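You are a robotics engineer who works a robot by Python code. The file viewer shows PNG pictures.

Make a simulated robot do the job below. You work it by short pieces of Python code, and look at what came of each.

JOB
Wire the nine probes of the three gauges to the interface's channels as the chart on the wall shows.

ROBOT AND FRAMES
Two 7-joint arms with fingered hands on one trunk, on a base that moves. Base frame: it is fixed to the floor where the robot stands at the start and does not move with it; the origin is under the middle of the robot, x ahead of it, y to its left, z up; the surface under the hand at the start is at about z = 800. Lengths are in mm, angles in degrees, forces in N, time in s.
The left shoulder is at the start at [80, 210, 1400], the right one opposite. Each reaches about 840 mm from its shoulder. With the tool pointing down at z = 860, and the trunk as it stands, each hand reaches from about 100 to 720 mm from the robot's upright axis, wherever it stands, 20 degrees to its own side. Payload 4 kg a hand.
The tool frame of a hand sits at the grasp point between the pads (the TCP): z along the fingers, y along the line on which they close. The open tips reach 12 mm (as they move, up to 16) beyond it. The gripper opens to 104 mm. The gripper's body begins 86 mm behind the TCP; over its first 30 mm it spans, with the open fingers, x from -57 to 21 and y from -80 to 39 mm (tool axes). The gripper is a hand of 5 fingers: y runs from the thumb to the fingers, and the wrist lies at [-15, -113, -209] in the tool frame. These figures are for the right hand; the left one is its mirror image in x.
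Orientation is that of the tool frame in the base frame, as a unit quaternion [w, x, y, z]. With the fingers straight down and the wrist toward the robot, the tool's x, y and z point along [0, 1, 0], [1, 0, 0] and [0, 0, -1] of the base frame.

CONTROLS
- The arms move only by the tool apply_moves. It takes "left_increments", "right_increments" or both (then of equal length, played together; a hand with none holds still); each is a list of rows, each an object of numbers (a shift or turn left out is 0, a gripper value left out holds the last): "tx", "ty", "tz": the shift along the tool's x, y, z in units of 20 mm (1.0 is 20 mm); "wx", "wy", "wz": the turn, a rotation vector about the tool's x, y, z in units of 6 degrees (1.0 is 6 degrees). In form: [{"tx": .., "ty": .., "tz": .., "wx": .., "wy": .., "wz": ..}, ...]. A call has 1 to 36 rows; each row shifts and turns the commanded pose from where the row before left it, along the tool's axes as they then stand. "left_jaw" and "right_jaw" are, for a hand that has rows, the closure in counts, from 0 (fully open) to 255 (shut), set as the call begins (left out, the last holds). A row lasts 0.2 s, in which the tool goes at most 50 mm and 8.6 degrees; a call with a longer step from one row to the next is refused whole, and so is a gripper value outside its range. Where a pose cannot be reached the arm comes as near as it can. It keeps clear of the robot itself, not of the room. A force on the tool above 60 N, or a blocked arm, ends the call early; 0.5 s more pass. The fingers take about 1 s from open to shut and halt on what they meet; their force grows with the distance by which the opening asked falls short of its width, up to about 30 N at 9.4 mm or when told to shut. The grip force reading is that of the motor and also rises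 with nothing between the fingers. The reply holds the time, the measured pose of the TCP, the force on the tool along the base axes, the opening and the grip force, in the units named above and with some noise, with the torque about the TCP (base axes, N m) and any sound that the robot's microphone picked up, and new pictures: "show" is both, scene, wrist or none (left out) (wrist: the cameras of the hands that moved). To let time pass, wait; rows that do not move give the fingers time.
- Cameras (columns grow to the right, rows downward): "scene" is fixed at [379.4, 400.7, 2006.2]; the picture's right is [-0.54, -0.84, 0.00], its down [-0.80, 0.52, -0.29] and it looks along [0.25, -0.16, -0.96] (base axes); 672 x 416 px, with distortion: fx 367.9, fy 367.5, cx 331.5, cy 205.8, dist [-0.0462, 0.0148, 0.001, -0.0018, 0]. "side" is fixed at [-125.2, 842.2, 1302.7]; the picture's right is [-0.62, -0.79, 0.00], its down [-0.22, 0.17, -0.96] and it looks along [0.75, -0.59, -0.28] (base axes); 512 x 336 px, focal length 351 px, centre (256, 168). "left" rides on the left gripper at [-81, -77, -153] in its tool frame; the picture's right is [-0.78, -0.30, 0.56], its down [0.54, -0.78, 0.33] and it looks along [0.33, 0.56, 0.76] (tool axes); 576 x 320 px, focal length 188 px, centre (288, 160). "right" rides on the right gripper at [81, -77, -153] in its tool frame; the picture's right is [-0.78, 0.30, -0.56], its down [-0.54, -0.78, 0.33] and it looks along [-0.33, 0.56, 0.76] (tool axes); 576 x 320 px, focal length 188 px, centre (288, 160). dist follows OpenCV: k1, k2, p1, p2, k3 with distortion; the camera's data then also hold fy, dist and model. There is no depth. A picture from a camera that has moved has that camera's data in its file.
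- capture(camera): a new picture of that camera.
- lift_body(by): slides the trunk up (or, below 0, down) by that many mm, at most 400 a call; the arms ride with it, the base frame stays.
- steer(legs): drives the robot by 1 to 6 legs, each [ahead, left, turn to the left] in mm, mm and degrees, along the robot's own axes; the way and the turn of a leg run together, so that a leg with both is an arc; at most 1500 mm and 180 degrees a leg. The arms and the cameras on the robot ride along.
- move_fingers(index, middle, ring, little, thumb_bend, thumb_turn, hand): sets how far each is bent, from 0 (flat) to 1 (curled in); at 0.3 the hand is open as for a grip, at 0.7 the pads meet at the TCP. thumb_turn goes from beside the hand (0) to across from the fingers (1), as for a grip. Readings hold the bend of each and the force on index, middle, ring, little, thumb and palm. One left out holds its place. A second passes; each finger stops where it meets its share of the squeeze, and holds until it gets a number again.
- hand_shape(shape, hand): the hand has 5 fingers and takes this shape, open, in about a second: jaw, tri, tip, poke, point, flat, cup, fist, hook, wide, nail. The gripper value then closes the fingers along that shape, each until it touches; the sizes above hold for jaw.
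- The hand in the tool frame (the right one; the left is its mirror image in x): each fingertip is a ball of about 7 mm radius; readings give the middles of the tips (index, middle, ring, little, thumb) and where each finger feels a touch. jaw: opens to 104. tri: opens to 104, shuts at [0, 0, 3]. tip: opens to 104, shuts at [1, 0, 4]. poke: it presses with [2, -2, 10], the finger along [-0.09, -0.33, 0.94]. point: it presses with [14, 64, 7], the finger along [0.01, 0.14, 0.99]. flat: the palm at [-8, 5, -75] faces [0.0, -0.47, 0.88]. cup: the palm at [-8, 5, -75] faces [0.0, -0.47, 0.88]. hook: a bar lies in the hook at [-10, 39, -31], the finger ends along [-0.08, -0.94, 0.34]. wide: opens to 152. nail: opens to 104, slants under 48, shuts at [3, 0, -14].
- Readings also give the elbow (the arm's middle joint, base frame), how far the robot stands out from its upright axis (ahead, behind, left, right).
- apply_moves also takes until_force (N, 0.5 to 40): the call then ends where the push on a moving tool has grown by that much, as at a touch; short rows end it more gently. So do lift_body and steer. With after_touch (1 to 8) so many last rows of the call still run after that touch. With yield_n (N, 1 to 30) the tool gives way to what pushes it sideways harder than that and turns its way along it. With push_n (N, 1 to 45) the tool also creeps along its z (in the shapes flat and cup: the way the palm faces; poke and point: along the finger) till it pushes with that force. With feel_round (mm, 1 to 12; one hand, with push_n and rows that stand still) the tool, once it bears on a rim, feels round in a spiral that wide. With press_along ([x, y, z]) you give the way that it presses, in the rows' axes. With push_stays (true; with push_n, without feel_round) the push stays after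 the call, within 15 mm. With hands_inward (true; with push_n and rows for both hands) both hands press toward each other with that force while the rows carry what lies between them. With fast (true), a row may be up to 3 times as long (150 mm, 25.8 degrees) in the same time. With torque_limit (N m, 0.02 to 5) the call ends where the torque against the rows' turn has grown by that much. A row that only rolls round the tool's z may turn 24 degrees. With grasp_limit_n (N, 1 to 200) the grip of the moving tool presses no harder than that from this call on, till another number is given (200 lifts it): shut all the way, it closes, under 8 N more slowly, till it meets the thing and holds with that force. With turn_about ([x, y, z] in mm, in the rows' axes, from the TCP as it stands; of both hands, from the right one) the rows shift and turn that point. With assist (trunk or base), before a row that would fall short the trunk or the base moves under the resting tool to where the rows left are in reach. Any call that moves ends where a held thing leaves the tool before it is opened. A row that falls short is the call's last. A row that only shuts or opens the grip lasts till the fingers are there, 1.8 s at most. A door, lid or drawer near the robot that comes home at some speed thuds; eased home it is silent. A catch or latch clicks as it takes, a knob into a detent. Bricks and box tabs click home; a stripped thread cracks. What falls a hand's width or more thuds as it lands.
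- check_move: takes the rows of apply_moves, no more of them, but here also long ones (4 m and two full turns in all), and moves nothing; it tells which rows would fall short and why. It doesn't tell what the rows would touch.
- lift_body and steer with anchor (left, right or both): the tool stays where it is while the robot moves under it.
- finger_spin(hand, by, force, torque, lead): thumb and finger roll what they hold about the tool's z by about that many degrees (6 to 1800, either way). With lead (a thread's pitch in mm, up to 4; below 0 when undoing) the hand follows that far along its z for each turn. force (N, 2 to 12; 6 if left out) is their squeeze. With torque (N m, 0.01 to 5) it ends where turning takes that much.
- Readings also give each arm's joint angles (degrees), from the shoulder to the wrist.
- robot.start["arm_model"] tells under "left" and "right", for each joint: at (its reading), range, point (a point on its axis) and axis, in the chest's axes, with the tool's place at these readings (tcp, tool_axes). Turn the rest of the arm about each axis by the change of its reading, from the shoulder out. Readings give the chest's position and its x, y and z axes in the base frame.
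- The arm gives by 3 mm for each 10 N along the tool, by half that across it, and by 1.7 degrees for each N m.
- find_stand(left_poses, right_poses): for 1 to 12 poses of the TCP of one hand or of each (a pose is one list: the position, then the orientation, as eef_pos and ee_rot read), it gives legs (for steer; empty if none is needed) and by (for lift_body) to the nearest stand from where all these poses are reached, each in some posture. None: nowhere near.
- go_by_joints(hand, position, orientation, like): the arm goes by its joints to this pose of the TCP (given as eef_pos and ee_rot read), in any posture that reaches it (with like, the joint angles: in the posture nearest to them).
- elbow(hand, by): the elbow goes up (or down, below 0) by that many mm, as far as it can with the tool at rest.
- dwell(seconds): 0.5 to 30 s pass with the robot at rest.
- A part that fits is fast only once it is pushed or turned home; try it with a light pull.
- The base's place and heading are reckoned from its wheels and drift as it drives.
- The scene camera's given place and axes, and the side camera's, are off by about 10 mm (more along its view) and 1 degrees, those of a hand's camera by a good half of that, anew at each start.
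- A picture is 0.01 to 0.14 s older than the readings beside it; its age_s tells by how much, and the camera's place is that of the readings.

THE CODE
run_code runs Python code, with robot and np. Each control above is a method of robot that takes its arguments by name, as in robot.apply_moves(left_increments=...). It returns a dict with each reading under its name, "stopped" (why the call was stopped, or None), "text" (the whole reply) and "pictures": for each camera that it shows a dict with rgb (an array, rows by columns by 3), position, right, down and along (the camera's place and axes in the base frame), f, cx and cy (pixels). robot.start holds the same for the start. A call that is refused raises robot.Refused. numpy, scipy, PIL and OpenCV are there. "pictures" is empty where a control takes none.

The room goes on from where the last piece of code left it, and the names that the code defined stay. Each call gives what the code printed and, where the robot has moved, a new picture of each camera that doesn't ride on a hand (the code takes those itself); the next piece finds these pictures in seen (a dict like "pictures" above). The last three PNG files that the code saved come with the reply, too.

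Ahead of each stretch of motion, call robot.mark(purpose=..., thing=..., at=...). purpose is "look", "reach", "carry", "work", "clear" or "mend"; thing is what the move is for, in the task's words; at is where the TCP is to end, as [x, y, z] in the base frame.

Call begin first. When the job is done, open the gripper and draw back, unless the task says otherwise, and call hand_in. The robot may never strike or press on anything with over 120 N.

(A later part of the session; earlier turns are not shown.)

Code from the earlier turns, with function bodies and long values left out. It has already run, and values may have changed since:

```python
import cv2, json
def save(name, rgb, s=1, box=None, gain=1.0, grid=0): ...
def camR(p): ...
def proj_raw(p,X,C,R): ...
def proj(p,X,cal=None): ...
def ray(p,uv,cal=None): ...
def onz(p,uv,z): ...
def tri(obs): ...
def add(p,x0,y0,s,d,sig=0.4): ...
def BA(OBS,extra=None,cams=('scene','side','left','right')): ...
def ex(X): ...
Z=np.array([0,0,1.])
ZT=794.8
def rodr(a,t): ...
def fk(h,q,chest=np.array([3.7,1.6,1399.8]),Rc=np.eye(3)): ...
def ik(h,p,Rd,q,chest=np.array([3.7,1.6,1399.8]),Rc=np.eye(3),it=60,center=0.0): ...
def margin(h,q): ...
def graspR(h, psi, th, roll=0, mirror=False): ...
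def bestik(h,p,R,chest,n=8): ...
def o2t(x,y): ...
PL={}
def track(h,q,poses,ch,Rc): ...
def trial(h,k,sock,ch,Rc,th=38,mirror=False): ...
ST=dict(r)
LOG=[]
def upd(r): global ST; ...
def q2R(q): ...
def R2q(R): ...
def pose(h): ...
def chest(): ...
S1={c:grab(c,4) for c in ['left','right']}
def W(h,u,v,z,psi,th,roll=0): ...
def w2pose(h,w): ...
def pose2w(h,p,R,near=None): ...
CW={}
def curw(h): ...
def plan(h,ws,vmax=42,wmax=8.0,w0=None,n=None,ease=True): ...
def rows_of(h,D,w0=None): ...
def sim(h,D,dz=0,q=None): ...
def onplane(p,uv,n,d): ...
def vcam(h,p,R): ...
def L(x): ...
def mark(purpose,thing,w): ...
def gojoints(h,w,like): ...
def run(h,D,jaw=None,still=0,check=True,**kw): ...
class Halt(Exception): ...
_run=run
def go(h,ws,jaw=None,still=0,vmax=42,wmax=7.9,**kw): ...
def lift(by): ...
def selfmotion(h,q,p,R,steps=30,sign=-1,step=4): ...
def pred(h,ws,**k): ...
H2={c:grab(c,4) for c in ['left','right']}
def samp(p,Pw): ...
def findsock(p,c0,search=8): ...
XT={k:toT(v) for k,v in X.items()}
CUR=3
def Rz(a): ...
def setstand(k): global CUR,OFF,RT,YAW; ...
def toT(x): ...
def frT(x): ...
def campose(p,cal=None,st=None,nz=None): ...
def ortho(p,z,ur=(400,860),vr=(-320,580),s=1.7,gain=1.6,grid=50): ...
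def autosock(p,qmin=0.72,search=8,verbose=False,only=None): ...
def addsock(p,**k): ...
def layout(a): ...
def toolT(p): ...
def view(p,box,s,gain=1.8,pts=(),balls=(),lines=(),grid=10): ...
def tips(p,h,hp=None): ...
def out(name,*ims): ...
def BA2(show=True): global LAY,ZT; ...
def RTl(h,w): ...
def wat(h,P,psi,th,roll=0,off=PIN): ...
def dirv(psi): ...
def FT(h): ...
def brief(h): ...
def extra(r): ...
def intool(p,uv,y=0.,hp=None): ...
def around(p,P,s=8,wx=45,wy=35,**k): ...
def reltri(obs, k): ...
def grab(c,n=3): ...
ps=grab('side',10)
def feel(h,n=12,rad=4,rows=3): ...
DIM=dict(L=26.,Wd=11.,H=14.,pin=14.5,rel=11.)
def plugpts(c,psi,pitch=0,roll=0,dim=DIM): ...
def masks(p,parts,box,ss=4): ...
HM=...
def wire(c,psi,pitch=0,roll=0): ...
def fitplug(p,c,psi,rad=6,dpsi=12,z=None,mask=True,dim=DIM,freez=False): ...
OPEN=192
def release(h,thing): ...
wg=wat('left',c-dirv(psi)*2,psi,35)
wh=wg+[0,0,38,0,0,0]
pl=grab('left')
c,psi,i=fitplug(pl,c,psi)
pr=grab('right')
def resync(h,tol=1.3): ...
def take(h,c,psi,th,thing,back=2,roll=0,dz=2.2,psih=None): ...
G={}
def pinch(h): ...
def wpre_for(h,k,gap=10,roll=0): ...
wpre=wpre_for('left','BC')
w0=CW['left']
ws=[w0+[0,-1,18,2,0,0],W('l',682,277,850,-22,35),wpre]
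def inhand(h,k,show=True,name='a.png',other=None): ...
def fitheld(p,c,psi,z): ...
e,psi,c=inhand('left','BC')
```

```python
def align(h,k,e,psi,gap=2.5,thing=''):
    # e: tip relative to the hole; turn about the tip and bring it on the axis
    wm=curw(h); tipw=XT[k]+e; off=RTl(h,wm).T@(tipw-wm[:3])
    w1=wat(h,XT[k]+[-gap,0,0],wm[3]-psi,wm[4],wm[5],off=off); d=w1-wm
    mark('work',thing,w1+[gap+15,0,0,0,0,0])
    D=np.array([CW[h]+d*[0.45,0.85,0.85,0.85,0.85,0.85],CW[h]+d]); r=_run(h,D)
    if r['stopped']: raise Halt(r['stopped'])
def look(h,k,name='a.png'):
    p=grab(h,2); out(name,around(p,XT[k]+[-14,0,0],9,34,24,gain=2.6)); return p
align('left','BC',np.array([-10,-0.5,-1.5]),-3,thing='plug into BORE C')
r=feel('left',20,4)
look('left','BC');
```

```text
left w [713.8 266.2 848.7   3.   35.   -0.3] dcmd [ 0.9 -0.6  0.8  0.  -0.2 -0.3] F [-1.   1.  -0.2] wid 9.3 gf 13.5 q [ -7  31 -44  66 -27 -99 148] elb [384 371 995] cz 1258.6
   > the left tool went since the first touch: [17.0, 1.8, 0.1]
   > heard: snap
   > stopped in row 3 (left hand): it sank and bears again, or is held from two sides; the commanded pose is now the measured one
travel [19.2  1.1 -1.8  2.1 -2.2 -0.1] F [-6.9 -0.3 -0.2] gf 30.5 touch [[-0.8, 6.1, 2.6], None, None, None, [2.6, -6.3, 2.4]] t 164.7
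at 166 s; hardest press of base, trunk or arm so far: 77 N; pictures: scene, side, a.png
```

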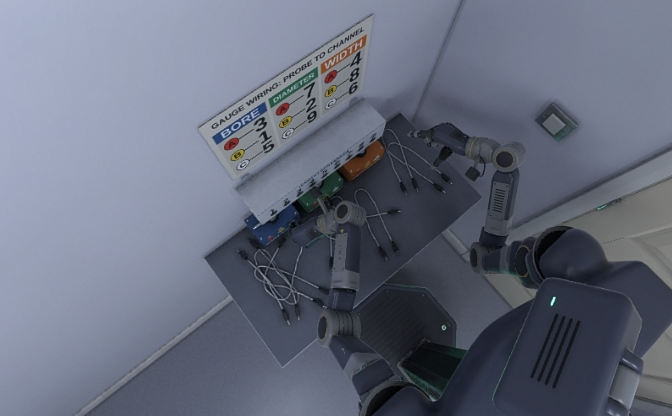

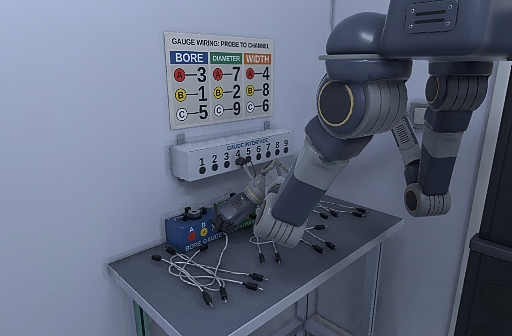

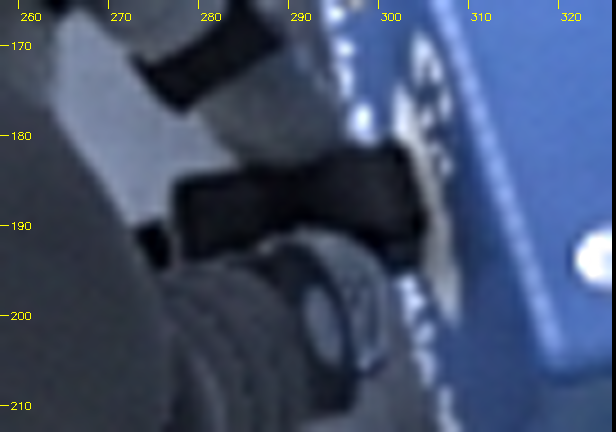

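```python
def tug(h,k,d=4.0):
    w0=curw(h); CW[h]=w0.copy(); mark('work','light pull on the plug in '+NAME[k],w0)
    r=_run(h,np.array([w0-[d*.6,0,0,0,0,0],w0-[d,0,0,0,0,0]]),still=2,check=False); F=FT(h); mv=curw(h)[0]-w0[0]
    print('tug',F[0],'moved',mv)
    if F[0]<1.2: raise Halt('pull gave no force')
NAME={a+b:n+' '+b for a,n in zip('BDW',['BORE','DIAMETER','WIDTH']) for b in 'ABC'}; NAME.update({'I%d'%i:'channel %d'%i for i in range(1,10)})
def release(h,k):
    mark('clear','plug in '+NAME[k],curw(h)+[-14,0,22,0,0,0])
    r=upd(robot.apply_moves(**{h+'_increments':[dict(tx=0.)]*2,h+'_jaw':OPEN})); extra(r); print('released',ST[h+'_width'],FT(h),r.get(h+'_touch'))
def hover(h,c,psi,th,up=42,side=14,roll=0):
    wg=wat(h,np.array([c[0],c[1],ZT+9.7])-dirv(psi)*2,psi,th,roll); s=-1 if h=='left' else 1
    wh=wg.copy(); wh[:3]+=Z*up+dirv(psi+90)*s*side; return wg,wh
def seeplug(h,c,psi,rad=6,dpsi=12,name='a.png',more=()):
    p=grab(h,2); c,psi,i=fitplug(p,c,psi,rad,dpsi); print('plug',c,round(psi,1),i)
    out(name,around(p,c,5,70,55,lines=wire(c,psi),gain=2.2,grid=20),*more); return c,psi,i
tug('left','BC'); release('left','BC')
c=np.array([512.5,318.3]); psi=-159.6
wg,wh=hover('left',c,psi,35); w0=CW['left']
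ws=[w0+[-14,0,22,0,2,0],W('l',640,285,900,-50,35),W('l',530,318,880,-140,35),wh]
mark('reach','plug of the lead for DIAMETER A',wg)
o=pred('left',ws); print(pred('left',ws+[wg])[-1])
print(robot.check_move(left_increments=rows_of('left',plan('left',ws+[wg])))['text'])
```

```text
left w [732.8 266.5 846.6   4.9  33.   -0.4] dcmd [ 3.7 -0.8 -0.3 -0.2  0.3  0. ] F [-0.  -0.2  2.5] wid 8.4 gf 28.7 q [-10  36 -41  59 -24 -98 148] elb [ 404  360 1007] cz 1260.2
tug -0.020905917788064162 moved -0.2825280265632273
Traceback (most recent call last):
  File "code41", line 17, in <module>
    tug('left','BC'); release('left','BC')
    ~~~^^^^^^^^^^^^^
  File "code41", line 6, in tug
    if F[0]<1.2: raise Halt('pull gave no force')
                 ^^^^^^^^^^^^^^^^^^^^^^^^^^^^^^^^
Halt: pull gave no force
at 169 s; hardest press of base, trunk or arm so far: 77 N; pictures: scene, side
```

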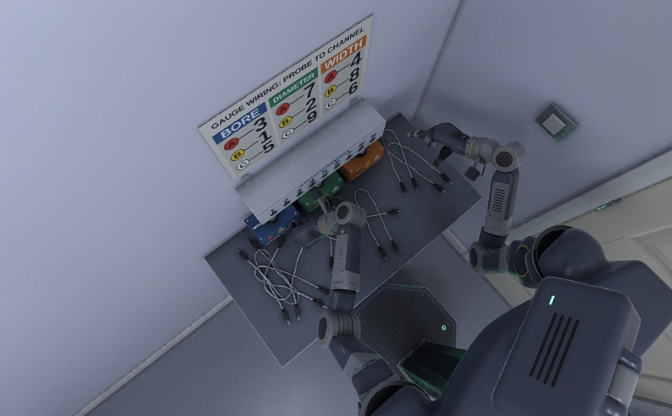

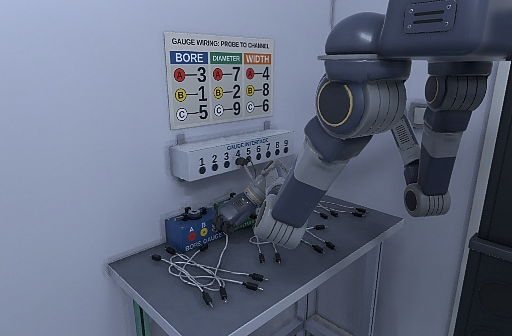

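```python
def tug(h,k,want=3.0):
    w0=CW[h].copy(); m0=curw(h); mark('work','light pull on the plug in '+NAME[k],w0); d=(want-FT(h)[0])/1.7
    D=[w0-[d,0,0,0,0,0]] if d<3 else [w0-[d*.65,0,0,0,0,0],w0-[d,0,0,0,0,0]]
    r=_run(h,np.array(D),still=2,check=False); F=FT(h); mv=curw(h)[0]-m0[0]
    print('tug',round(d,1),'F',round(F[0],1),'moved',round(mv,1))
    if F[0]<1.2: raise Halt('pull gave no force')
tug('left','BC'); release('left','BC')
c=np.array([512.5,318.3]); psi=-159.6
wg,wh=hover('left',c,psi,35); w0=CW['left']
ws=[w0+[-14,0,22,0,2,0],W('l',640,285,900,-50,35),W('l',530,318,880,-140,35),wh]
mark('reach','plug of the lead for DIAMETER A',wg)
o=pred('left',ws+[wg])
print(robot.check_move(left_increments=rows_of('left',plan('left',ws+[wg])))['text'])
```

```text
left w [732.5 266.6 846.8   4.9  33.   -0.4] dcmd [ 5.2 -0.7 -0.1 -0.2  0.3  0. ] F [ 4.2 -0.1  0.5] wid 7.6 gf 29.5 q [-10  35 -41  60 -24 -98 148] elb [ 402  362 1004] cz 1259.0
tug 1.8 F 4.2 moved -0.3
released 25.6 [-0.4  0.  -1.1] None
 pred left n 24 q [  45.2   21.9  -43.9   69.6   61.5 -103.3  -58.2] err 0.0 minmargin 2 elb [300.8 453.2 977. ] elb vmin 357 elb zmin 960 wrist [600.9 472.2 974.9]
every row is in reach
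left fingertips at the last pose, as now bent (base frame): [[479.0, 355.0, 808.0], [501.0, 393.0, 845.0], [516.0, 404.0, 843.0], [528.0, 410.0, 841.0], [461.0, 392.0, 809.0]]
at 175 s; hardest press of base, trunk or arm so far: 77 N; pictures: scene, side
```

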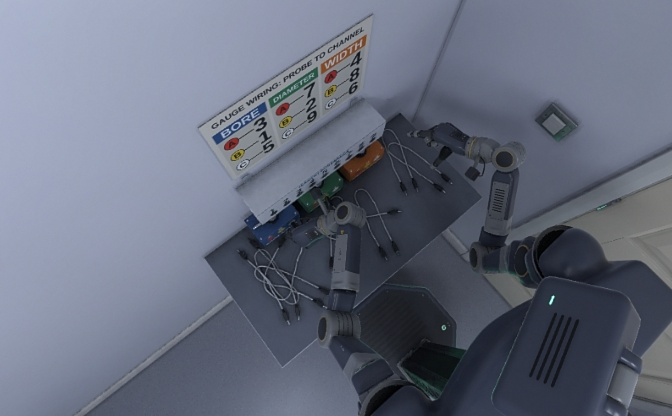

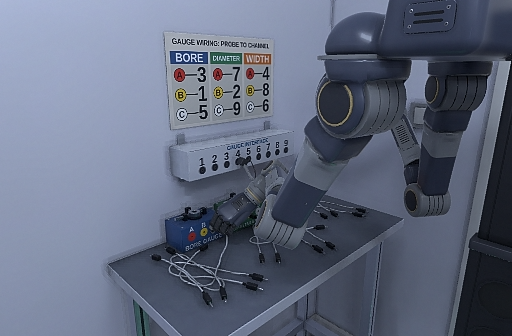

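```python
ws=[w0+[-14,0,22,0,2,0],W('l',640,285,890,-50,35),W('l',530,318,865,-140,35),wh]
go('left',ws)
pc=grab('scene',3)
c,psi,i=seeplug('left',c,psi,more=[ortho(pc,803,(420,830),(100,560),1.5,1.8)])
```

```text
left w [ 513.8  334.8  851.6 -160.1   34.8    0.4] dcmd [ 2.3  2.  -2.6 -0.5 -0.2  0.4] F [-0.2 -0.4  0.2] wid 25.6 gf 0.1 q [  32   19  -20   77   54 -115  -58] elb [305 424 972] cz 1259.6
plug [513.9 317.9 807. ] -157.9 {'score': 1.06, 'vis': 0.79}
at 186 s; hardest press of base, trunk or arm so far: 77 N; pictures: scene, side, a.png
```

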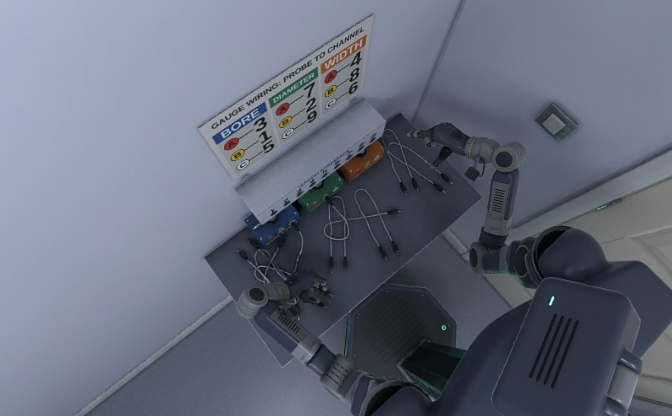

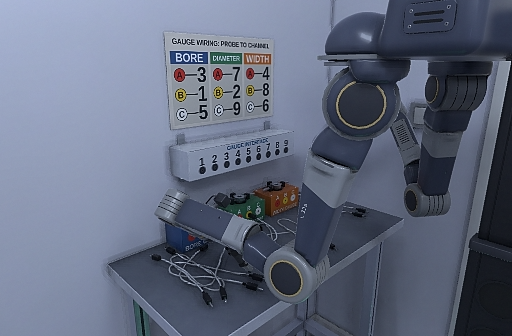

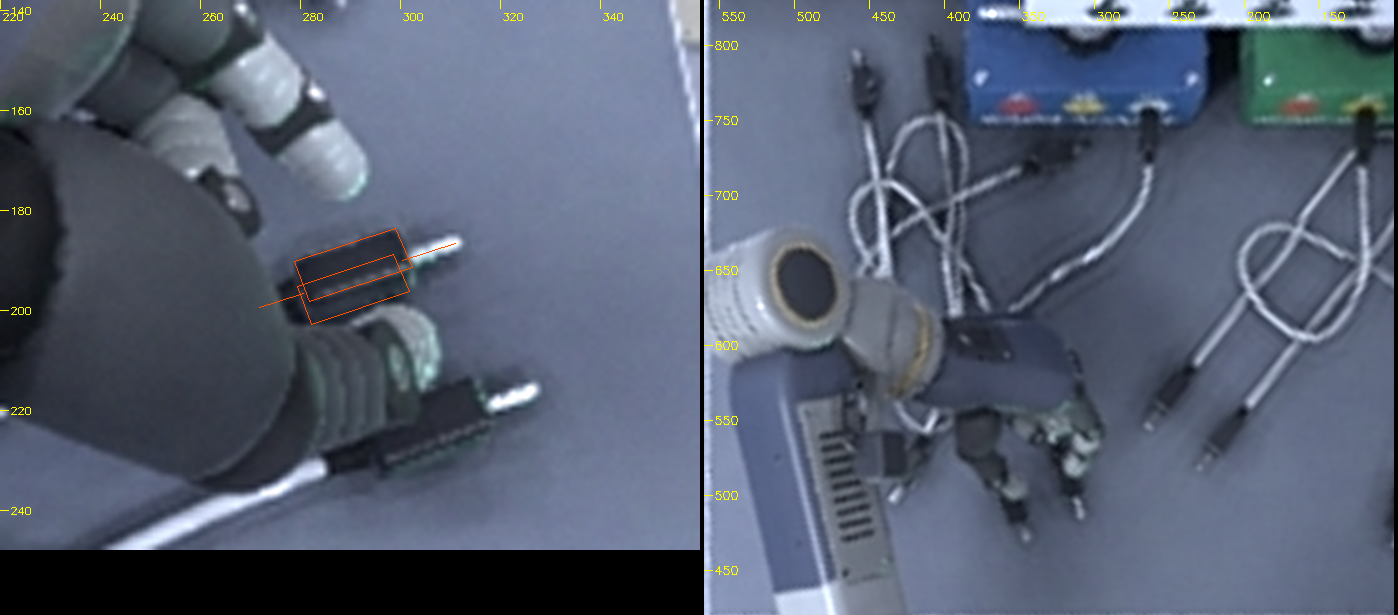

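```python
def take(h,c,psi,th,thing,back=2,roll=0,dz=2.0,psih=None,sync=True):
    if sync and margin(h,np.array(ST[h+'_joint angles'])).min()>3: resync(h,1.8)
    psih=psi if psih is None else psih
    psih+=360*np.round((CW[h][3]-psih)/360)
    wg=wat(h,np.array([c[0],c[1],c[2]+dz])-dirv(psi)*back,psih,th,roll); w0=CW[h]
    mark('reach',thing,wg)
    a=wg+[0,0,16,0,0,0]; a[:2]+=0.06*(w0[:2]-wg[:2]); m=(w0+a)/2+np.concatenate([0.12*(a[:2]-w0[:2]),[0,0,0,0]])
    n=int(np.ceil(np.abs(a[3:]-w0[3:]).max()/15))
    pre=[m] if n<=1 else [w0+(a-w0)*s for s in np.linspace(0,1,2*n+1)[1:-1]]
    D=np.array(pre+[a,wg+[0,0,8,0,0,0],wg+[0,0,3,0,0,0],wg])
    r=_run(h,D,until_force=4); e=curw(h)-wg
    if r['stopped']:
        print('touch at',e)
        if e[2]>3.5: raise Halt('early touch')
    rows=[dict(tx=0.)]*3
    if np.linalg.norm(e[:2])>2.2 or e[2]>1.8 and not r['stopped']:
        d=-e*[1,1,0 if r['stopped'] or e[2]<1 else 1,0,0,0]; rows=rows_of(h,[CW[h]+d])+rows[:2]; CW[h]=CW[h]+d; print('trim',d)
    r=upd(robot.apply_moves(**{h+'_increments':rows,h+'_jaw':255})); extra(r)
    print('grip',ST[h+'_width'],ST[h+'_finger forces'],r.get(h+'_touch'),FT(h))
    if ST[h+'_width']<4.5 or min(ST[h+'_finger forces'][0],ST[h+'_finger forces'][4])<5: raise Halt('no grip')
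    t,R=pose(h); P=toT(t+R@pinch(h)); G[h]=dict(th=float(curw(h)[4]),dz=float(P[2]-c[2]),roll=roll,dpsi=float((psi-psih+180)%360-180)); print(G[h],'pinch along',round((P-c)@dirv(psi),1))
    resync(h,1.8)
def wpre_for(h,k,gap=10,roll=0):
    return wat(h,XT[k]+[-28-gap,0,np.clip(G[h]['dz'],0,3)],-G[h]['dpsi'],G[h]['th'],roll,off=np.array([-2.5 if h=='left' else 2.5,-1.5,3.3]))
take('left',c,-158.5,35,'plug of the lead for DIAMETER A')
wpre=wpre_for('left','DA'); w0=CW['left']
mark('carry','plug of the lead for DIAMETER A',wpre)
ws=[w0+[0,-2,22,5,0,0],W('l',560,250,868,-95,35),W('l',660,182,862,-20,35),wpre]
pred('left',ws); go('left',ws)
e,psi,c=inhand('left','DA')
```

```text
> stopped in row 5 (left hand): the force on the tool changed by as much as was asked; the commanded pose now lies on the row's line, as far along as the tool got
left w [ 520.9  320.1  812.8 -159.    34.4   -0.1] dcmd [0. 0. 0. 0. 0. 0.] F [ 0.2 -0.3  1. ] wid 25.7 gf 0.0 q [  30   19  -21   70   52 -108  -61] elb [306 419 971] cz 1259.5
touch at [ 3.2  0.7  0.8 -0.5 -0.6 -0.1]
trim [-3.2 -0.7 -0.   0.   0.   0. ]
grip 7.3 [6.3, 0.0, 0.0, 0.1, 6.5, 0.0] [[-1.5, 6.7, 3.8], None, None, None, [0.0, -6.9, 4.1]] [-0.4  0.5  1.1]
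{'th': 34.31264466073564, 'dz': 3.4754895166778397, 'roll': 0, 'dpsi': 0.0} pinch along -1.8
 pred left n 21 q [ 105.   -57.   -90.7   54.4 -114.1  -61.8  139.4] err 5.6 minmargin 2 elb [ 286.3  124.9 1096. ] elb vmin 125 elb zmin 960 wrist [ 568.1   61.8 1012.4]
left w [706.6 173.8 847.    0.2  33.9  -0.3] dcmd [ 1.   2.1 -0.8  0.2 -0.4 -0.3] F [-0.7  0.4 -0.7] wid 8.1 gf 13.5 q [-31  37 -25  52 -32 -98 150] elb [ 386  298 1008] cz 1260.4
plug [-37.8   2.5  -1.9] psi 1.5 -165 tip rel [-10.3   4.8  -1.9] socket seen off [ 0.  -1.6  0. ] pinch rel [-38.1   5.3   1.1]
at 200 s; hardest press of base, trunk or arm so far: 77 N; pictures: scene, side, a.png
```

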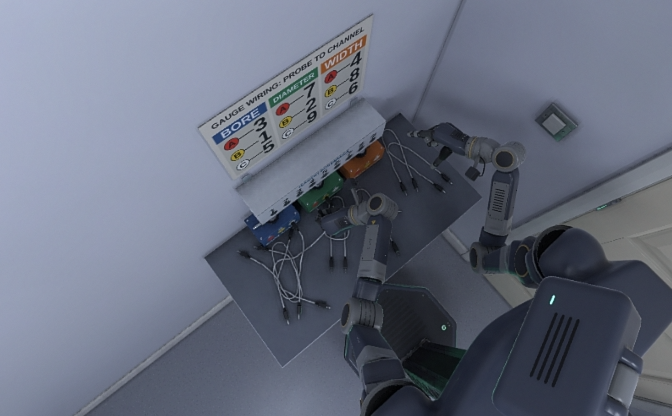

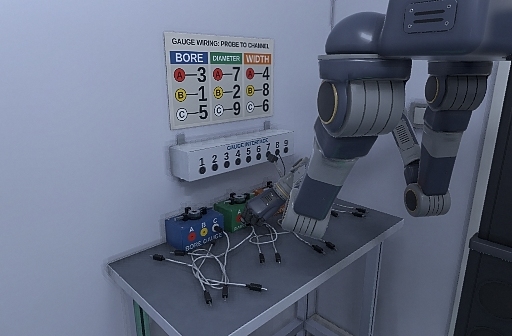

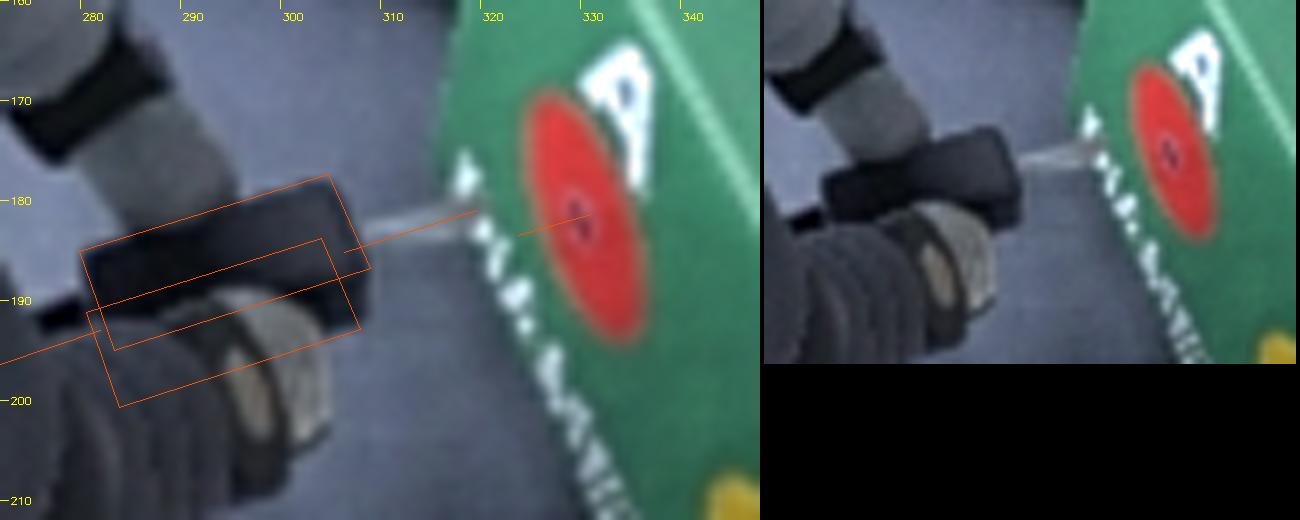

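```python
def plugin(h,k,e,psi,n=20,rad=4):
    align(h,k,np.array(e,float),psi,thing='plug into '+NAME[k])
    r=feel(h,n,rad); snap='snap' in r['text']
    t,R=pose(h); print('pinch rel',toT(t+R@pinch(h))-XT[k] if ST[h+'_touch'][0] and ST[h+'_touch'][4] else None)
    if not snap: look(h,k); raise Halt('no snap')
    tug(h,k); p=grab(h,1); release(h,k); return around(p,XT[k]+[-14,0,0],6,34,24,gain=2.6,grid=0)
im=plugin('left','DA',[-9.5,4.5,-1.9],-1)
pc=grab('scene',4); ps=grab('side',3)
out('a.png',im,ortho(pc,803,(420,850),(150,560),2.0,1.8)); save('b.png',ps['rgb'],6,(130,205,290,315),1.4)
```

```text
left w [713.1 167.6 849.4   1.2  34.   -0.1] dcmd [ 0.4  0.9 -0.3  0.2 -0.3 -0.1] F [-0.5  1.1  0.3] wid 9.5 gf 13.8 q [-32  40 -25  49 -32 -98 151] elb [ 397  290 1017] cz 1260.4
   > the left tool went since the first touch: [21.2, 3.9, -2.8]
   > stopped in row 3 (left hand): the held thing left the tool; the commanded pose is now the measured one
travel [25.5  4.1 -3.6 -0.3 -3.2 -0.1] F [-9.4 -1.1  0.1] gf 29.7 touch [None, None, None, None, [3.5, 11.4, 0.1]] t 216.8
pinch rel None
Traceback (most recent call last):
  File "code45", line 8, in <module>
    im=plugin('left','DA',[-9.5,4.5,-1.9],-1)
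  File "code45", line 6, in plugin
    if not snap: look(h,k); raise Halt('no snap')
                            ^^^^^^^^^^^^^^^^^^^^^
Halt: no snap
at 218 s; hardest press of base, trunk or arm so far: 77 N; pictures: scene, side, a.png
```

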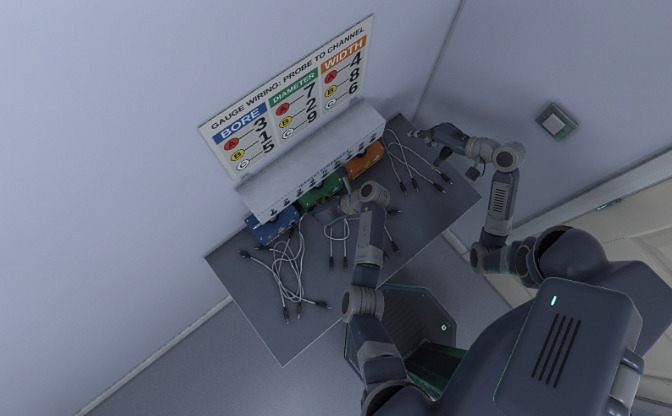

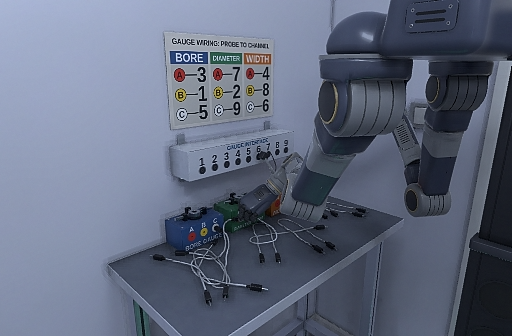

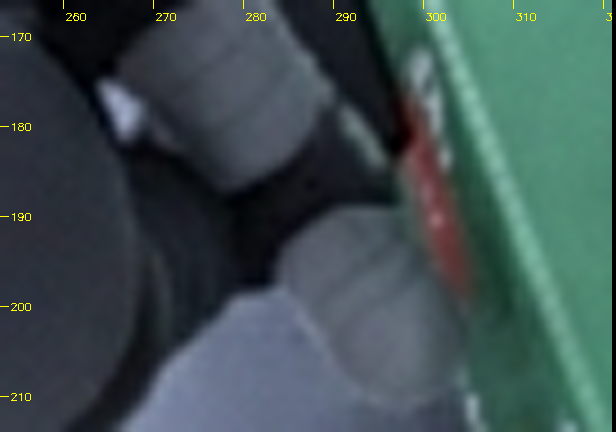

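```python
print('\n'.join(l for l in LOG[-1].split('\n') if l.startswith('left')))
pl=grab('left',2); ps=grab('side',4); pr=grab('right',2); pc=grab('scene',4)
out('a.png',view(pl,(220,90,350,240),5,2.6,grid=20),view(ps,(195,180,295,260),9,1.6,grid=20))
out('b.png',view(pr,(40,100,200,240),5,2.2,grid=20),ortho(pc,803,(420,850),(100,560),1.6,1.8))
```

```text
left_eef_pos: [706.2, 248.7, 845.8]
left_ee_rot: [0.265, -0.058, 0.962, 0.014]
left_force: [-9.2, -2.1, 0.1]
left_mean force: [-5.89, -0.26, 0.23]
left_wrist_torque: [-0.01, 0.07, 0.15]
left_width: 4.9
left_grasp_force: 29.7
left_shape: tip
left_bend: [0.8, 1.0, 1.0, 1.0, 0.79, 1.0]
left_finger forces: [0.1, 0.0, 0.0, 0.0, 9.7, 0.0]
left_fingertips: [[-6.7, -20.8, -10.8], [8.6, 0.9, -58.8], [24.8, -3.9, -64.3], [36.7, -5.4, -70.1], [7.0, 12.4, -7.3]]
left_touch: [-, -, -, -, [3.5, 11.4, 0.1]]
left_joint angles: [-31.6, 44.8, -22.2, 40.9, -29.6, -94.5, 148.4]
left_elbow: [373.1, 321.3, 1035.0]
left joints allow a turn about the tool's z of: [170.0, -40.0]
at 226 s; hardest press of base, trunk or arm so far: 77 N; pictures: a.png, b.png
```

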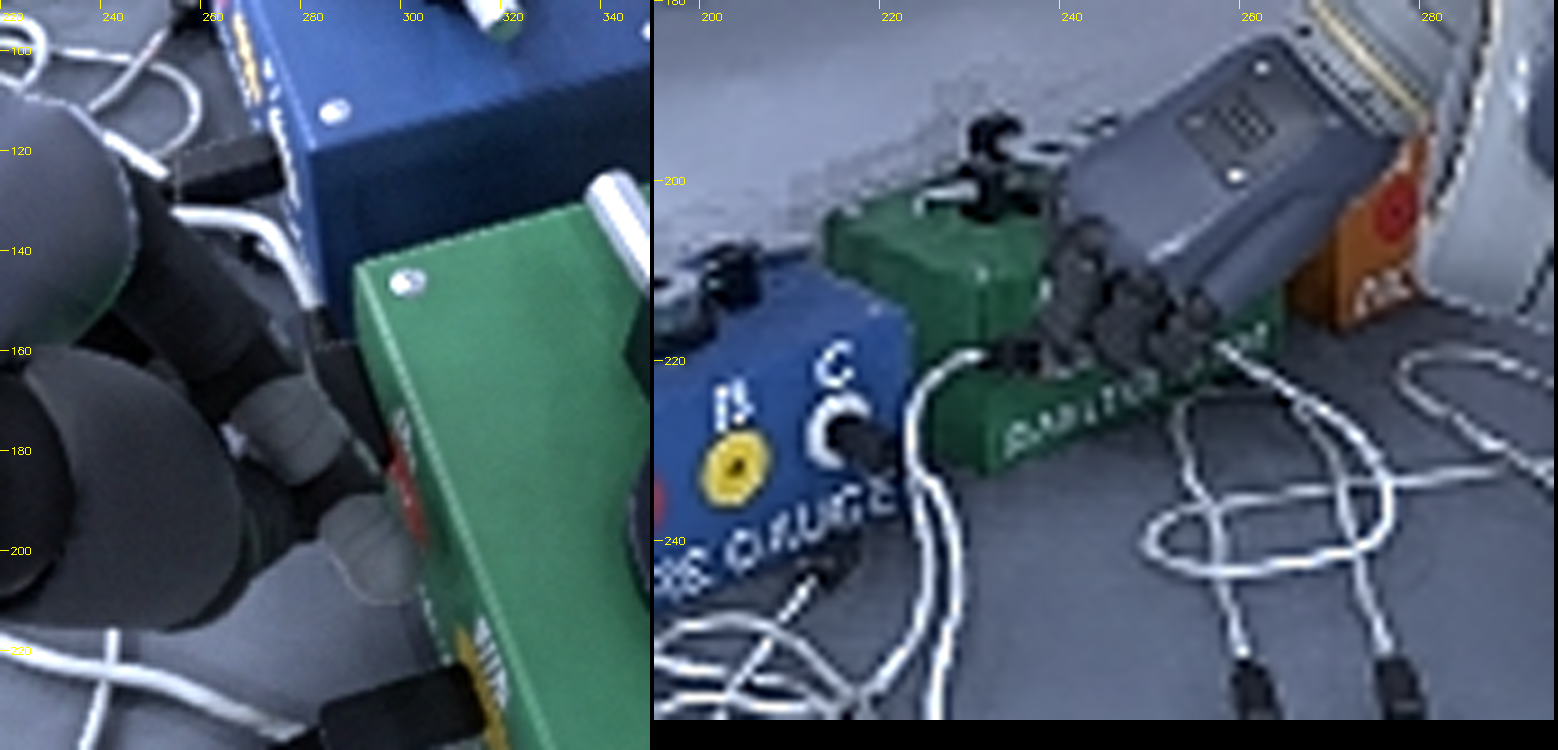

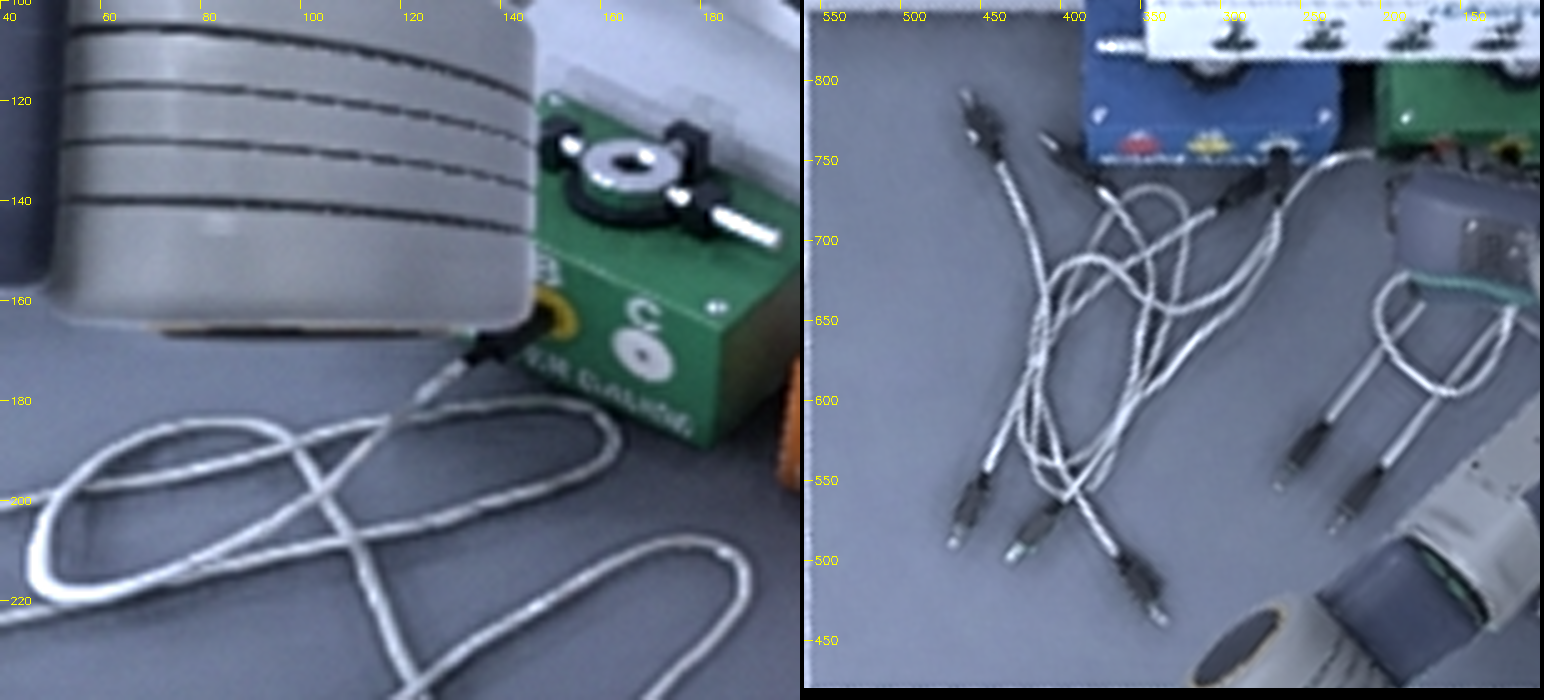

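```python
CW['left']=curw('left'); w0=CW['left'].copy()
wq=W('l',655,175,895,-15,35)
mark('mend','plug of the lead for DIAMETER A',wq)
_run('left',np.array([w0+[-4,0,-4,0,1,0],w0+[-9,0,-7,0,2,0],w0+[-20,0,-3,0,3,0],w0+[-35,0,10,0,4,0]]))
go('left',[wq],jaw=OPEN,still=2)
print(ST['left_fingertips'])
pl=grab('left',2); ps=grab('side',4); pr=grab('right',2); pc=grab('scene',4)
out('a.png',view(pl,(220,50,420,260),4,2.4,grid=20),view(ps,(145,200,275,310),6,1.6,grid=20))
out('b.png',view(pr,(20,100,200,240),4.5,2.2,grid=20),ortho(pc,803,(420,850),(100,560),1.6,1.8))
```

```text
left w [706.  171.1 858.    0.9  35.6  -0.4] dcmd [ 2.5 -0.5  2.2  0.   0.8 -0.2] F [ 0.3  0.6 -0.5] wid 0.1 gf 0.0 q [-32  37 -24  54 -34 -99 151] elb [ 388  295 1010] cz 1260.3
left w [656.7 175.9 896.8 -14.9  35.6   0.3] dcmd [1.7 0.9 1.8 0.1 0.6 0.3] F [ 0.5 -0.1  0.3] wid 25.7 gf 0.0 q [ -25   23  -30   82  -40 -100  132] elb [335 341 975] cz 1260.3
[[0.4, 19.9, 4.2], [8.8, -4.5, -47.2], [25.3, -6.9, -55.8], [35.9, -7.9, -62.8], [0.4, -21.1, 2.3]]
at 238 s; hardest press of base, trunk or arm so far: 77 N; pictures: scene, side, a.png, b.png
```

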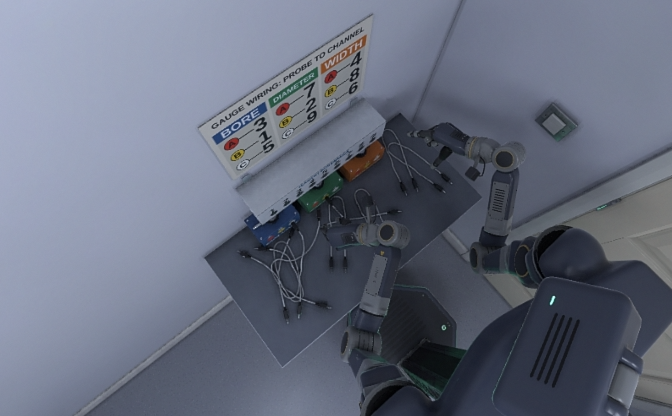

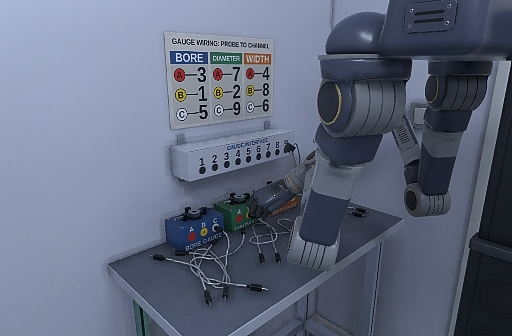

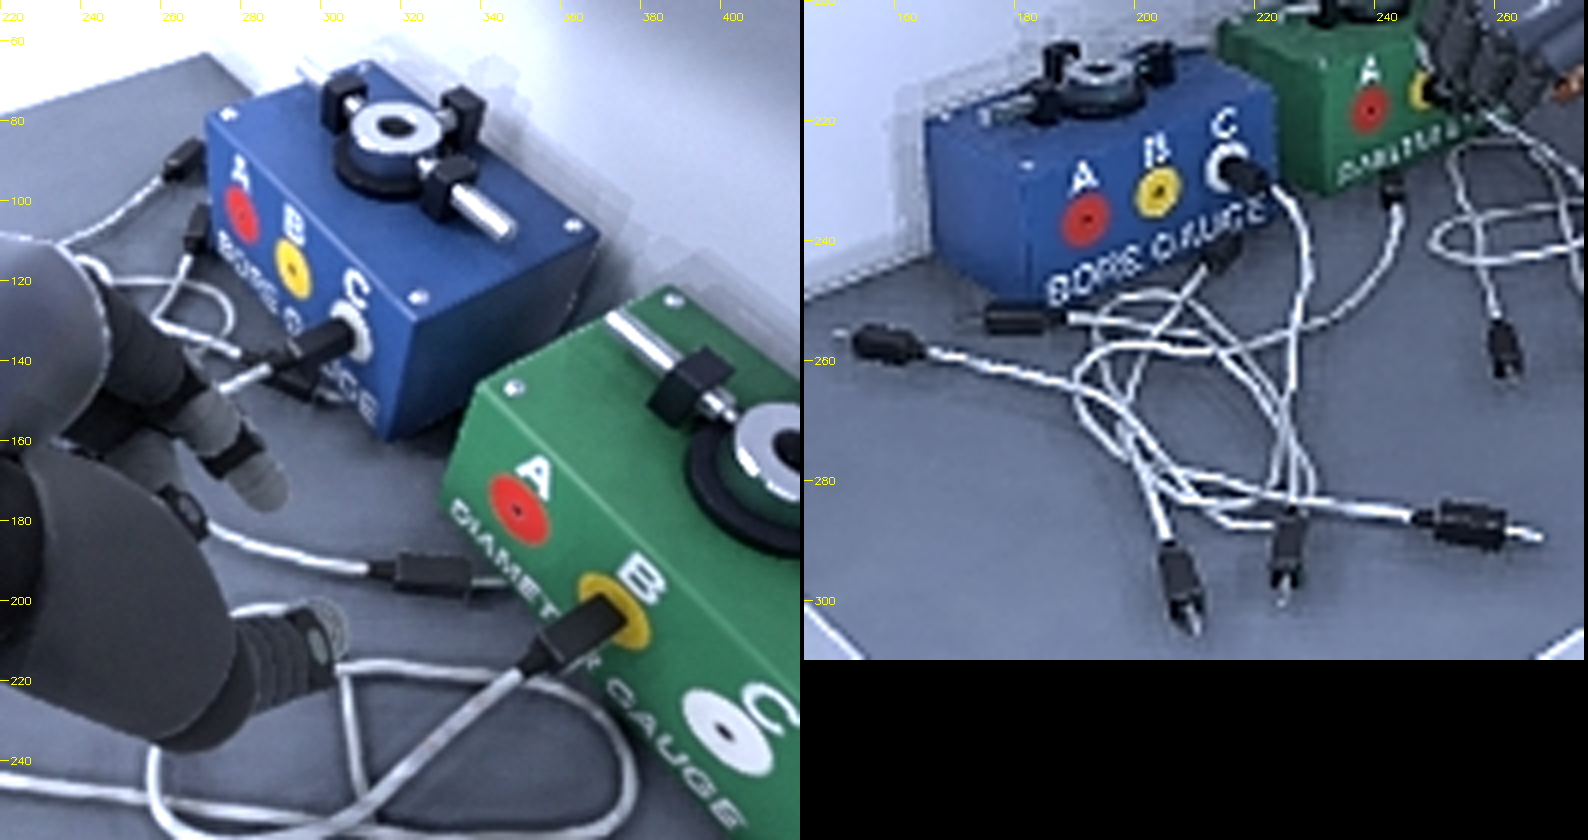

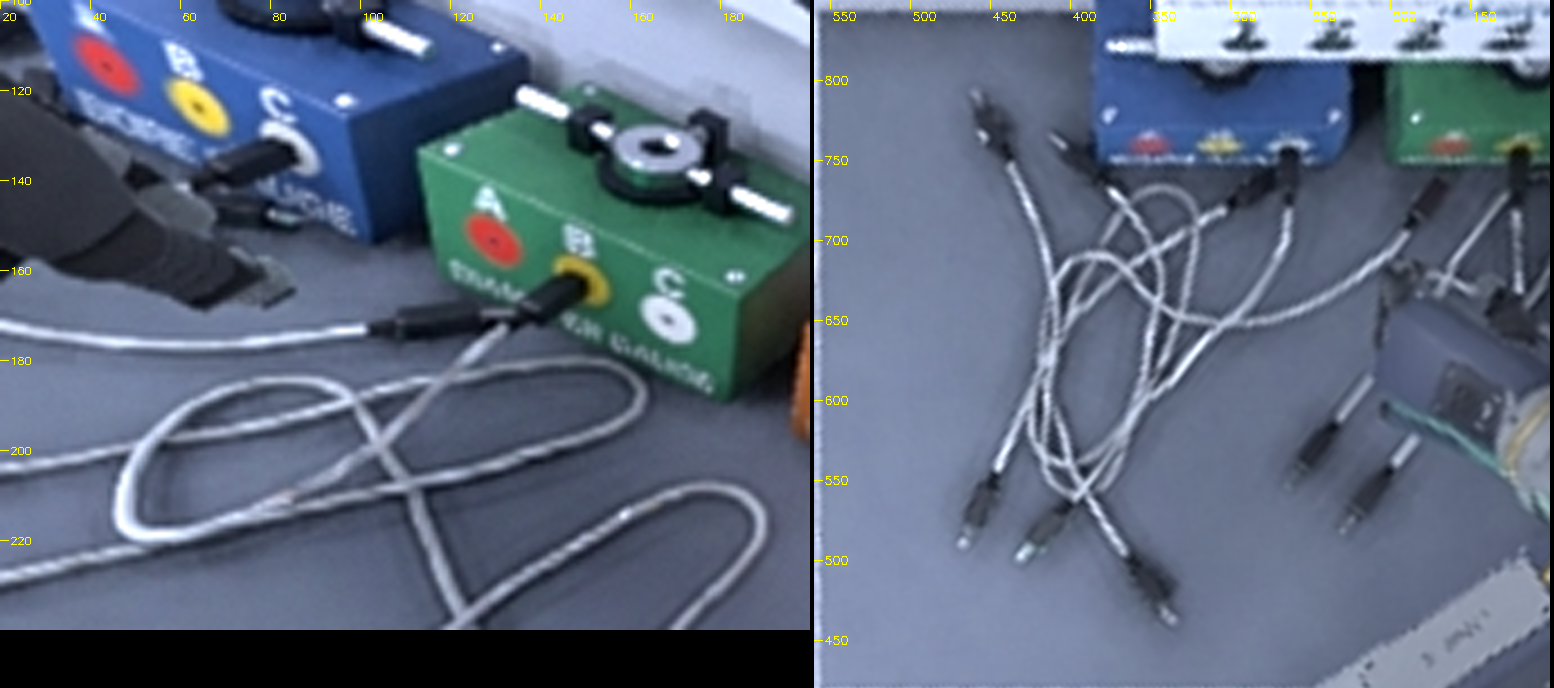

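```python
c,psi,i=fitplug(pl,(724,177),-35,8,15); print(c,psi,i, fitplug(pr,c,psi,5,8))
def vc(h,w):
    p=vcam(h,*w2pose(h,w)); p['stand']=CUR; return p
def segd(a,b,P): t=np.clip((P-a)@(b-a)/((b-a)@(b-a)),0,1); return np.linalg.norm(a+t*(b-a)-P)
def occl(C,k,hi='left',th=35):
    w=wat(hi,XT[k]-[30,0,0],0,th); R=RTl(hi,w); s=1 if hi=='left' else -1
    parts=[((15*s,-113,-209),50),((15*s,-72,-153),45),((15*s,-30,-110),42),((5*s,-35,-70),22),((0,-25,-35),12),((-86*s,-85,-164),24),((-35*s,-80,-158),14)]
    return round(min(segd(C,XT[k]-[8,0,0],w[:3]+R@np.array(x))-r_ for x,r_ in parts))
CW['right']=curw('right')
for w in [W('r',660,-130,880,90,40,0),W('r',680,-130,890,95,35,-25),W('r',680,-140,900,105,30,-30),W('r',690,-150,930,110,28,-25),W('r',660,-100,870,100,35,-35)]:
    p=vc('right',w); C=campose(p)[0]
    print(w,'cam',C,{k:(np.round(proj(p,XT[k])[0]).astype(int).tolist(),occl(C,k)) for k in ['BA','DA','I1','I5']})
    pred('right',[w])
```

```text
[724.2 175.  807. ] -39.39444597111759 {'score': 1.08, 'vis': 1.0} (array([724.6, 173.2, 807. ]), -40.834931829161164, {'score': 1.29, 'vis': 1.0})
[ 660. -130.  880.   90.   40.    0.] cam [ 575.6 -167.2 1052.4] {'BA': ([81, 106], 26), 'DA': ([149, 119], 18), 'I1': ([-42, -20], 33), 'I5': ([54, -24], 27)}
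 pred right n 5 q [ 45.4  20.9 -12.   76.9  54.3 -82.1 -20. ] err 0.0 minmargin 30 elb [ 299.7 -114.1  972.5] elb vmin -114 elb zmin 966 wrist [ 546.4 -275.9 1030.5]
[ 680. -130.  890.   95.   35.  -25.] cam [ 532.  -165.1 1012.9] {'BA': ([82, 113], 25), 'DA': ([148, 135], 15), 'I1': ([51, -3], 33), 'I5': ([137, 8], 28)}
 pred right n 5 q [ 45.4  15.8  -8.1  75.1  71.1 -73.  -49.4] err 0.0 minmargin 33 elb [282.3 -94.6 965.8] elb vmin -95 elb zmin 963 wrist [ 520.5 -276.7  989.5]
[ 680. -140.  900.  105.   30.  -30.] cam [ 526.  -188.2 1010.4] {'BA': ([114, 103], 25), 'DA': ([164, 129], 16), 'I1': ([110, 5], 33), 'I5': ([176, 20], 29)}
 pred right n 5 q [ 47.2  20.6  -8.8  70.   75.3 -79.2 -59.3] err 0.0 minmargin 33 elb [ 297.4 -114.1  972. ] elb vmin -114 elb zmin 964 wrist [ 531.6 -301.5  993.6]
[ 690. -150.  930.  110.   28.  -25.] cam [ 548.2 -202.2 1054.1] {'BA': ([127, 100], 26), 'DA': ([171, 129], 17), 'I1': ([119, 8], 32), 'I5': ([177, 28], 27)}
 pred right n 5 q [ 47.5  28.2 -12.   69.5  71.7 -83.8 -52.2] err 0.0 minmargin 31 elb [ 321.4 -142.7  986.1] elb vmin -143 elb zmin 966 wrist [ 560.8 -315.6 1043. ]
[ 660. -100.  870.  100.   35.  -35.] cam [ 496.9 -151.1  964.9] {'BA': ([124, 115], 24), 'DA': ([181, 136], 14), 'I1': ([127, 18], 34), 'I5': ([199, 24], 31)}
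 pred right n 6 q [ 45.5  10.9  -7.2  71.   82.  -75.1 -67.1] err 0.0 minmargin 33 elb [264.5 -76.3 961.5] elb vmin -84 elb zmin 960 wrist [ 499.4 -262.6  938.1]
at 238 s; hardest press of base, trunk or arm so far: 77 N; pictures: none, as the robot has not moved
```

```python
wv=W('r',695,-120,890,100,33,-25)
mark('look','pin and socket, from the side',wv)
pred('right',[wv]); go('right',[wv],jaw=OPEN,vmax=32)
wg,wh=hover('left',c,psi,35,up=36,side=4)
mark('mend','plug of the lead for DIAMETER A',wg)
resync('left'); go('left',[wh])
c,psi,i=seeplug('left',c,psi,4,8)
take('left',c,psi,35,'plug of the lead for DIAMETER A',back=3)
wpre=wpre_for('left','DA',gap=6); w0=CW['left']
mark('carry','plug of the lead for DIAMETER A',wpre)
go('left',[w0+[-8,1,14,6,0,0],wpre+[-4,1,-6,-8,0,0],wpre],vmax=20)
def two(h,k,name='b.png',s2=14,n=3):
    o='right' if h=='left' else 'left'; global PA,PB
    PA=grab(h,n); PB=grab(o,n+2)
    out(name,around(PA,XT[k]+[-18,0,0],12,32,22,gain=2.6,grid=5),around(PB,XT[k]+[-14,0,0],20,19,13,gain=2.4,grid=5))
    print('a origin',org(PA,XT[k]+[-18,0,0],32,22),'s12; b origin',org(PB,XT[k]+[-14,0,0],19,13),'s20, offset 772')
def org(p,P,wx,wy):
    c=proj(p,P)[0]; H_,W_=p['rgb'].shape[:2]; return int(np.clip(c[0]-wx,0,W_-2*wx)),int(np.clip(c[1]-wy,0,H_-2*wy))
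two('left','DA')
```

```text
pred right n 5 q [ 43.7  19.6 -10.   71.3  71.4 -73.3 -51. ] err 0.0 minmargin 33 elb [ 297.3 -107.2  970.6] elb vmin -107 elb zmin 964 wrist [ 546.  -274.7  993.6]
right w [ 693.7 -120.5  890.5   99.8   32.9  -25.1] dcmd [-1.3 -0.5  0.5 -0.2 -0.1 -0.1] F [ 0.2  0.3 -0.4] wid 22.6 gf 0.1 q [ 42  19  -7  72  70 -74 -51] elb [ 297 -103  972] cz 1260.3
left w [718.8 174.6 846.9 -39.5  35.1  -0.3] dcmd [ 0.3  0.1 -1.3 -0.1  0.1 -0.3] F [-0.8  0.2 -0.6] wid 25.7 gf 0.1 q [-12  18 -29  78 -33 -66 111] elb [318 366 970] cz 1260.3
plug [728.6 170.4 807. ] -36.4 {'score': 0.96, 'vis': 0.55}
left w [724.2 171.1 812.  -36.5  35.3  -0.3] dcmd [-0.3 -2.3 -0.  -0.1  0.3 -0.3] F [ 0.6 -0.7  1. ] wid 25.5 gf 0.2 q [-15  20 -29  70 -36 -64 120] elb [325 364 973] cz 1260.3
trim [ 0.3  2.3  0.   0.  -0.   0. ]
grip 9.0 [2.3, 0.1, 0.1, 0.0, 4.3, 0.0] [[-0.6, 5.1, 4.4], None, None, None, [1.9, -11.7, 7.3]] [-1.  -0.1  1.8]
Traceback (most recent call last):
  File "code49", line 9, in <module>
    take('left',c,psi,35,'plug of the lead for DIAMETER A',back=3)
    ~~~~^^^^^^^^^^^^^^^^^^^^^^^^^^^^^^^^^^^^^^^^^^^^^^^^^^^^^^^^^^
  File "code44", line 21, in take
    if ST[h+'_width']<4.5 or min(ST[h+'_finger forces'][0],ST[h+'_finger forces'][4])<5: raise Halt('no grip')
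                                                                                         ^^^^^^^^^^^^^^^^^^^^^
Halt: no grip
at 245 s; hardest press of base, trunk or arm so far: 77 N; pictures: scene, side, a.png
```

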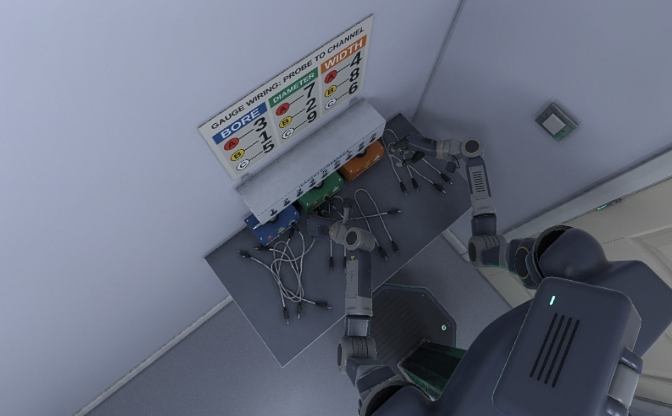

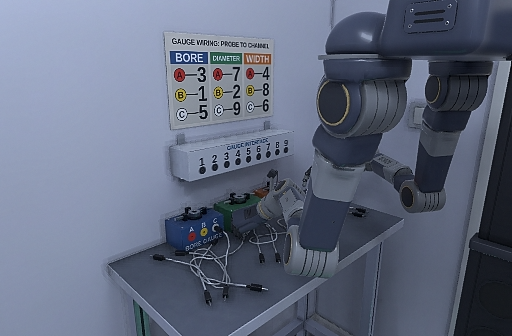

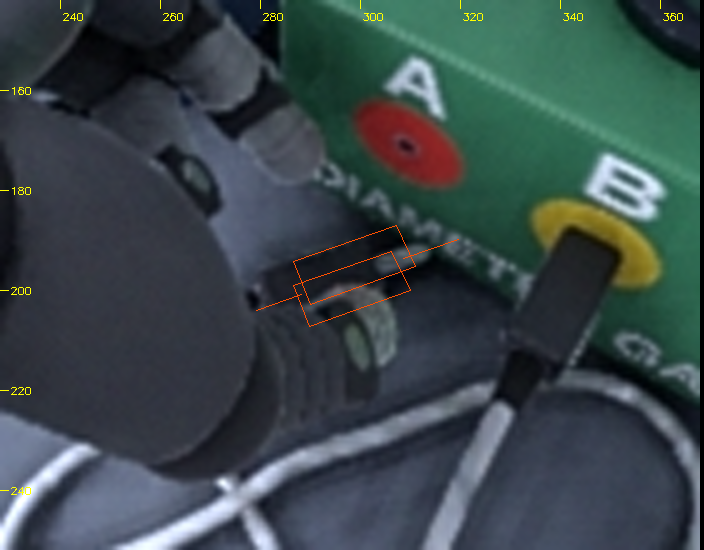

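```python
pl=grab('left',3); pr=grab('right',3)
t,R=toolT(pl); P=t+R@np.array([0,0,3.5])
out('a.png',around(pl,P,11,36,26,gain=3,pts=[P],lines=wire(np.array([724.3,174.5,807]),-39.4)),around(pr,P,14,24,20,gain=3,pts=[P]))
```

```text
at 245 s; hardest press of base, trunk or arm so far: 77 N; pictures: a.png
```

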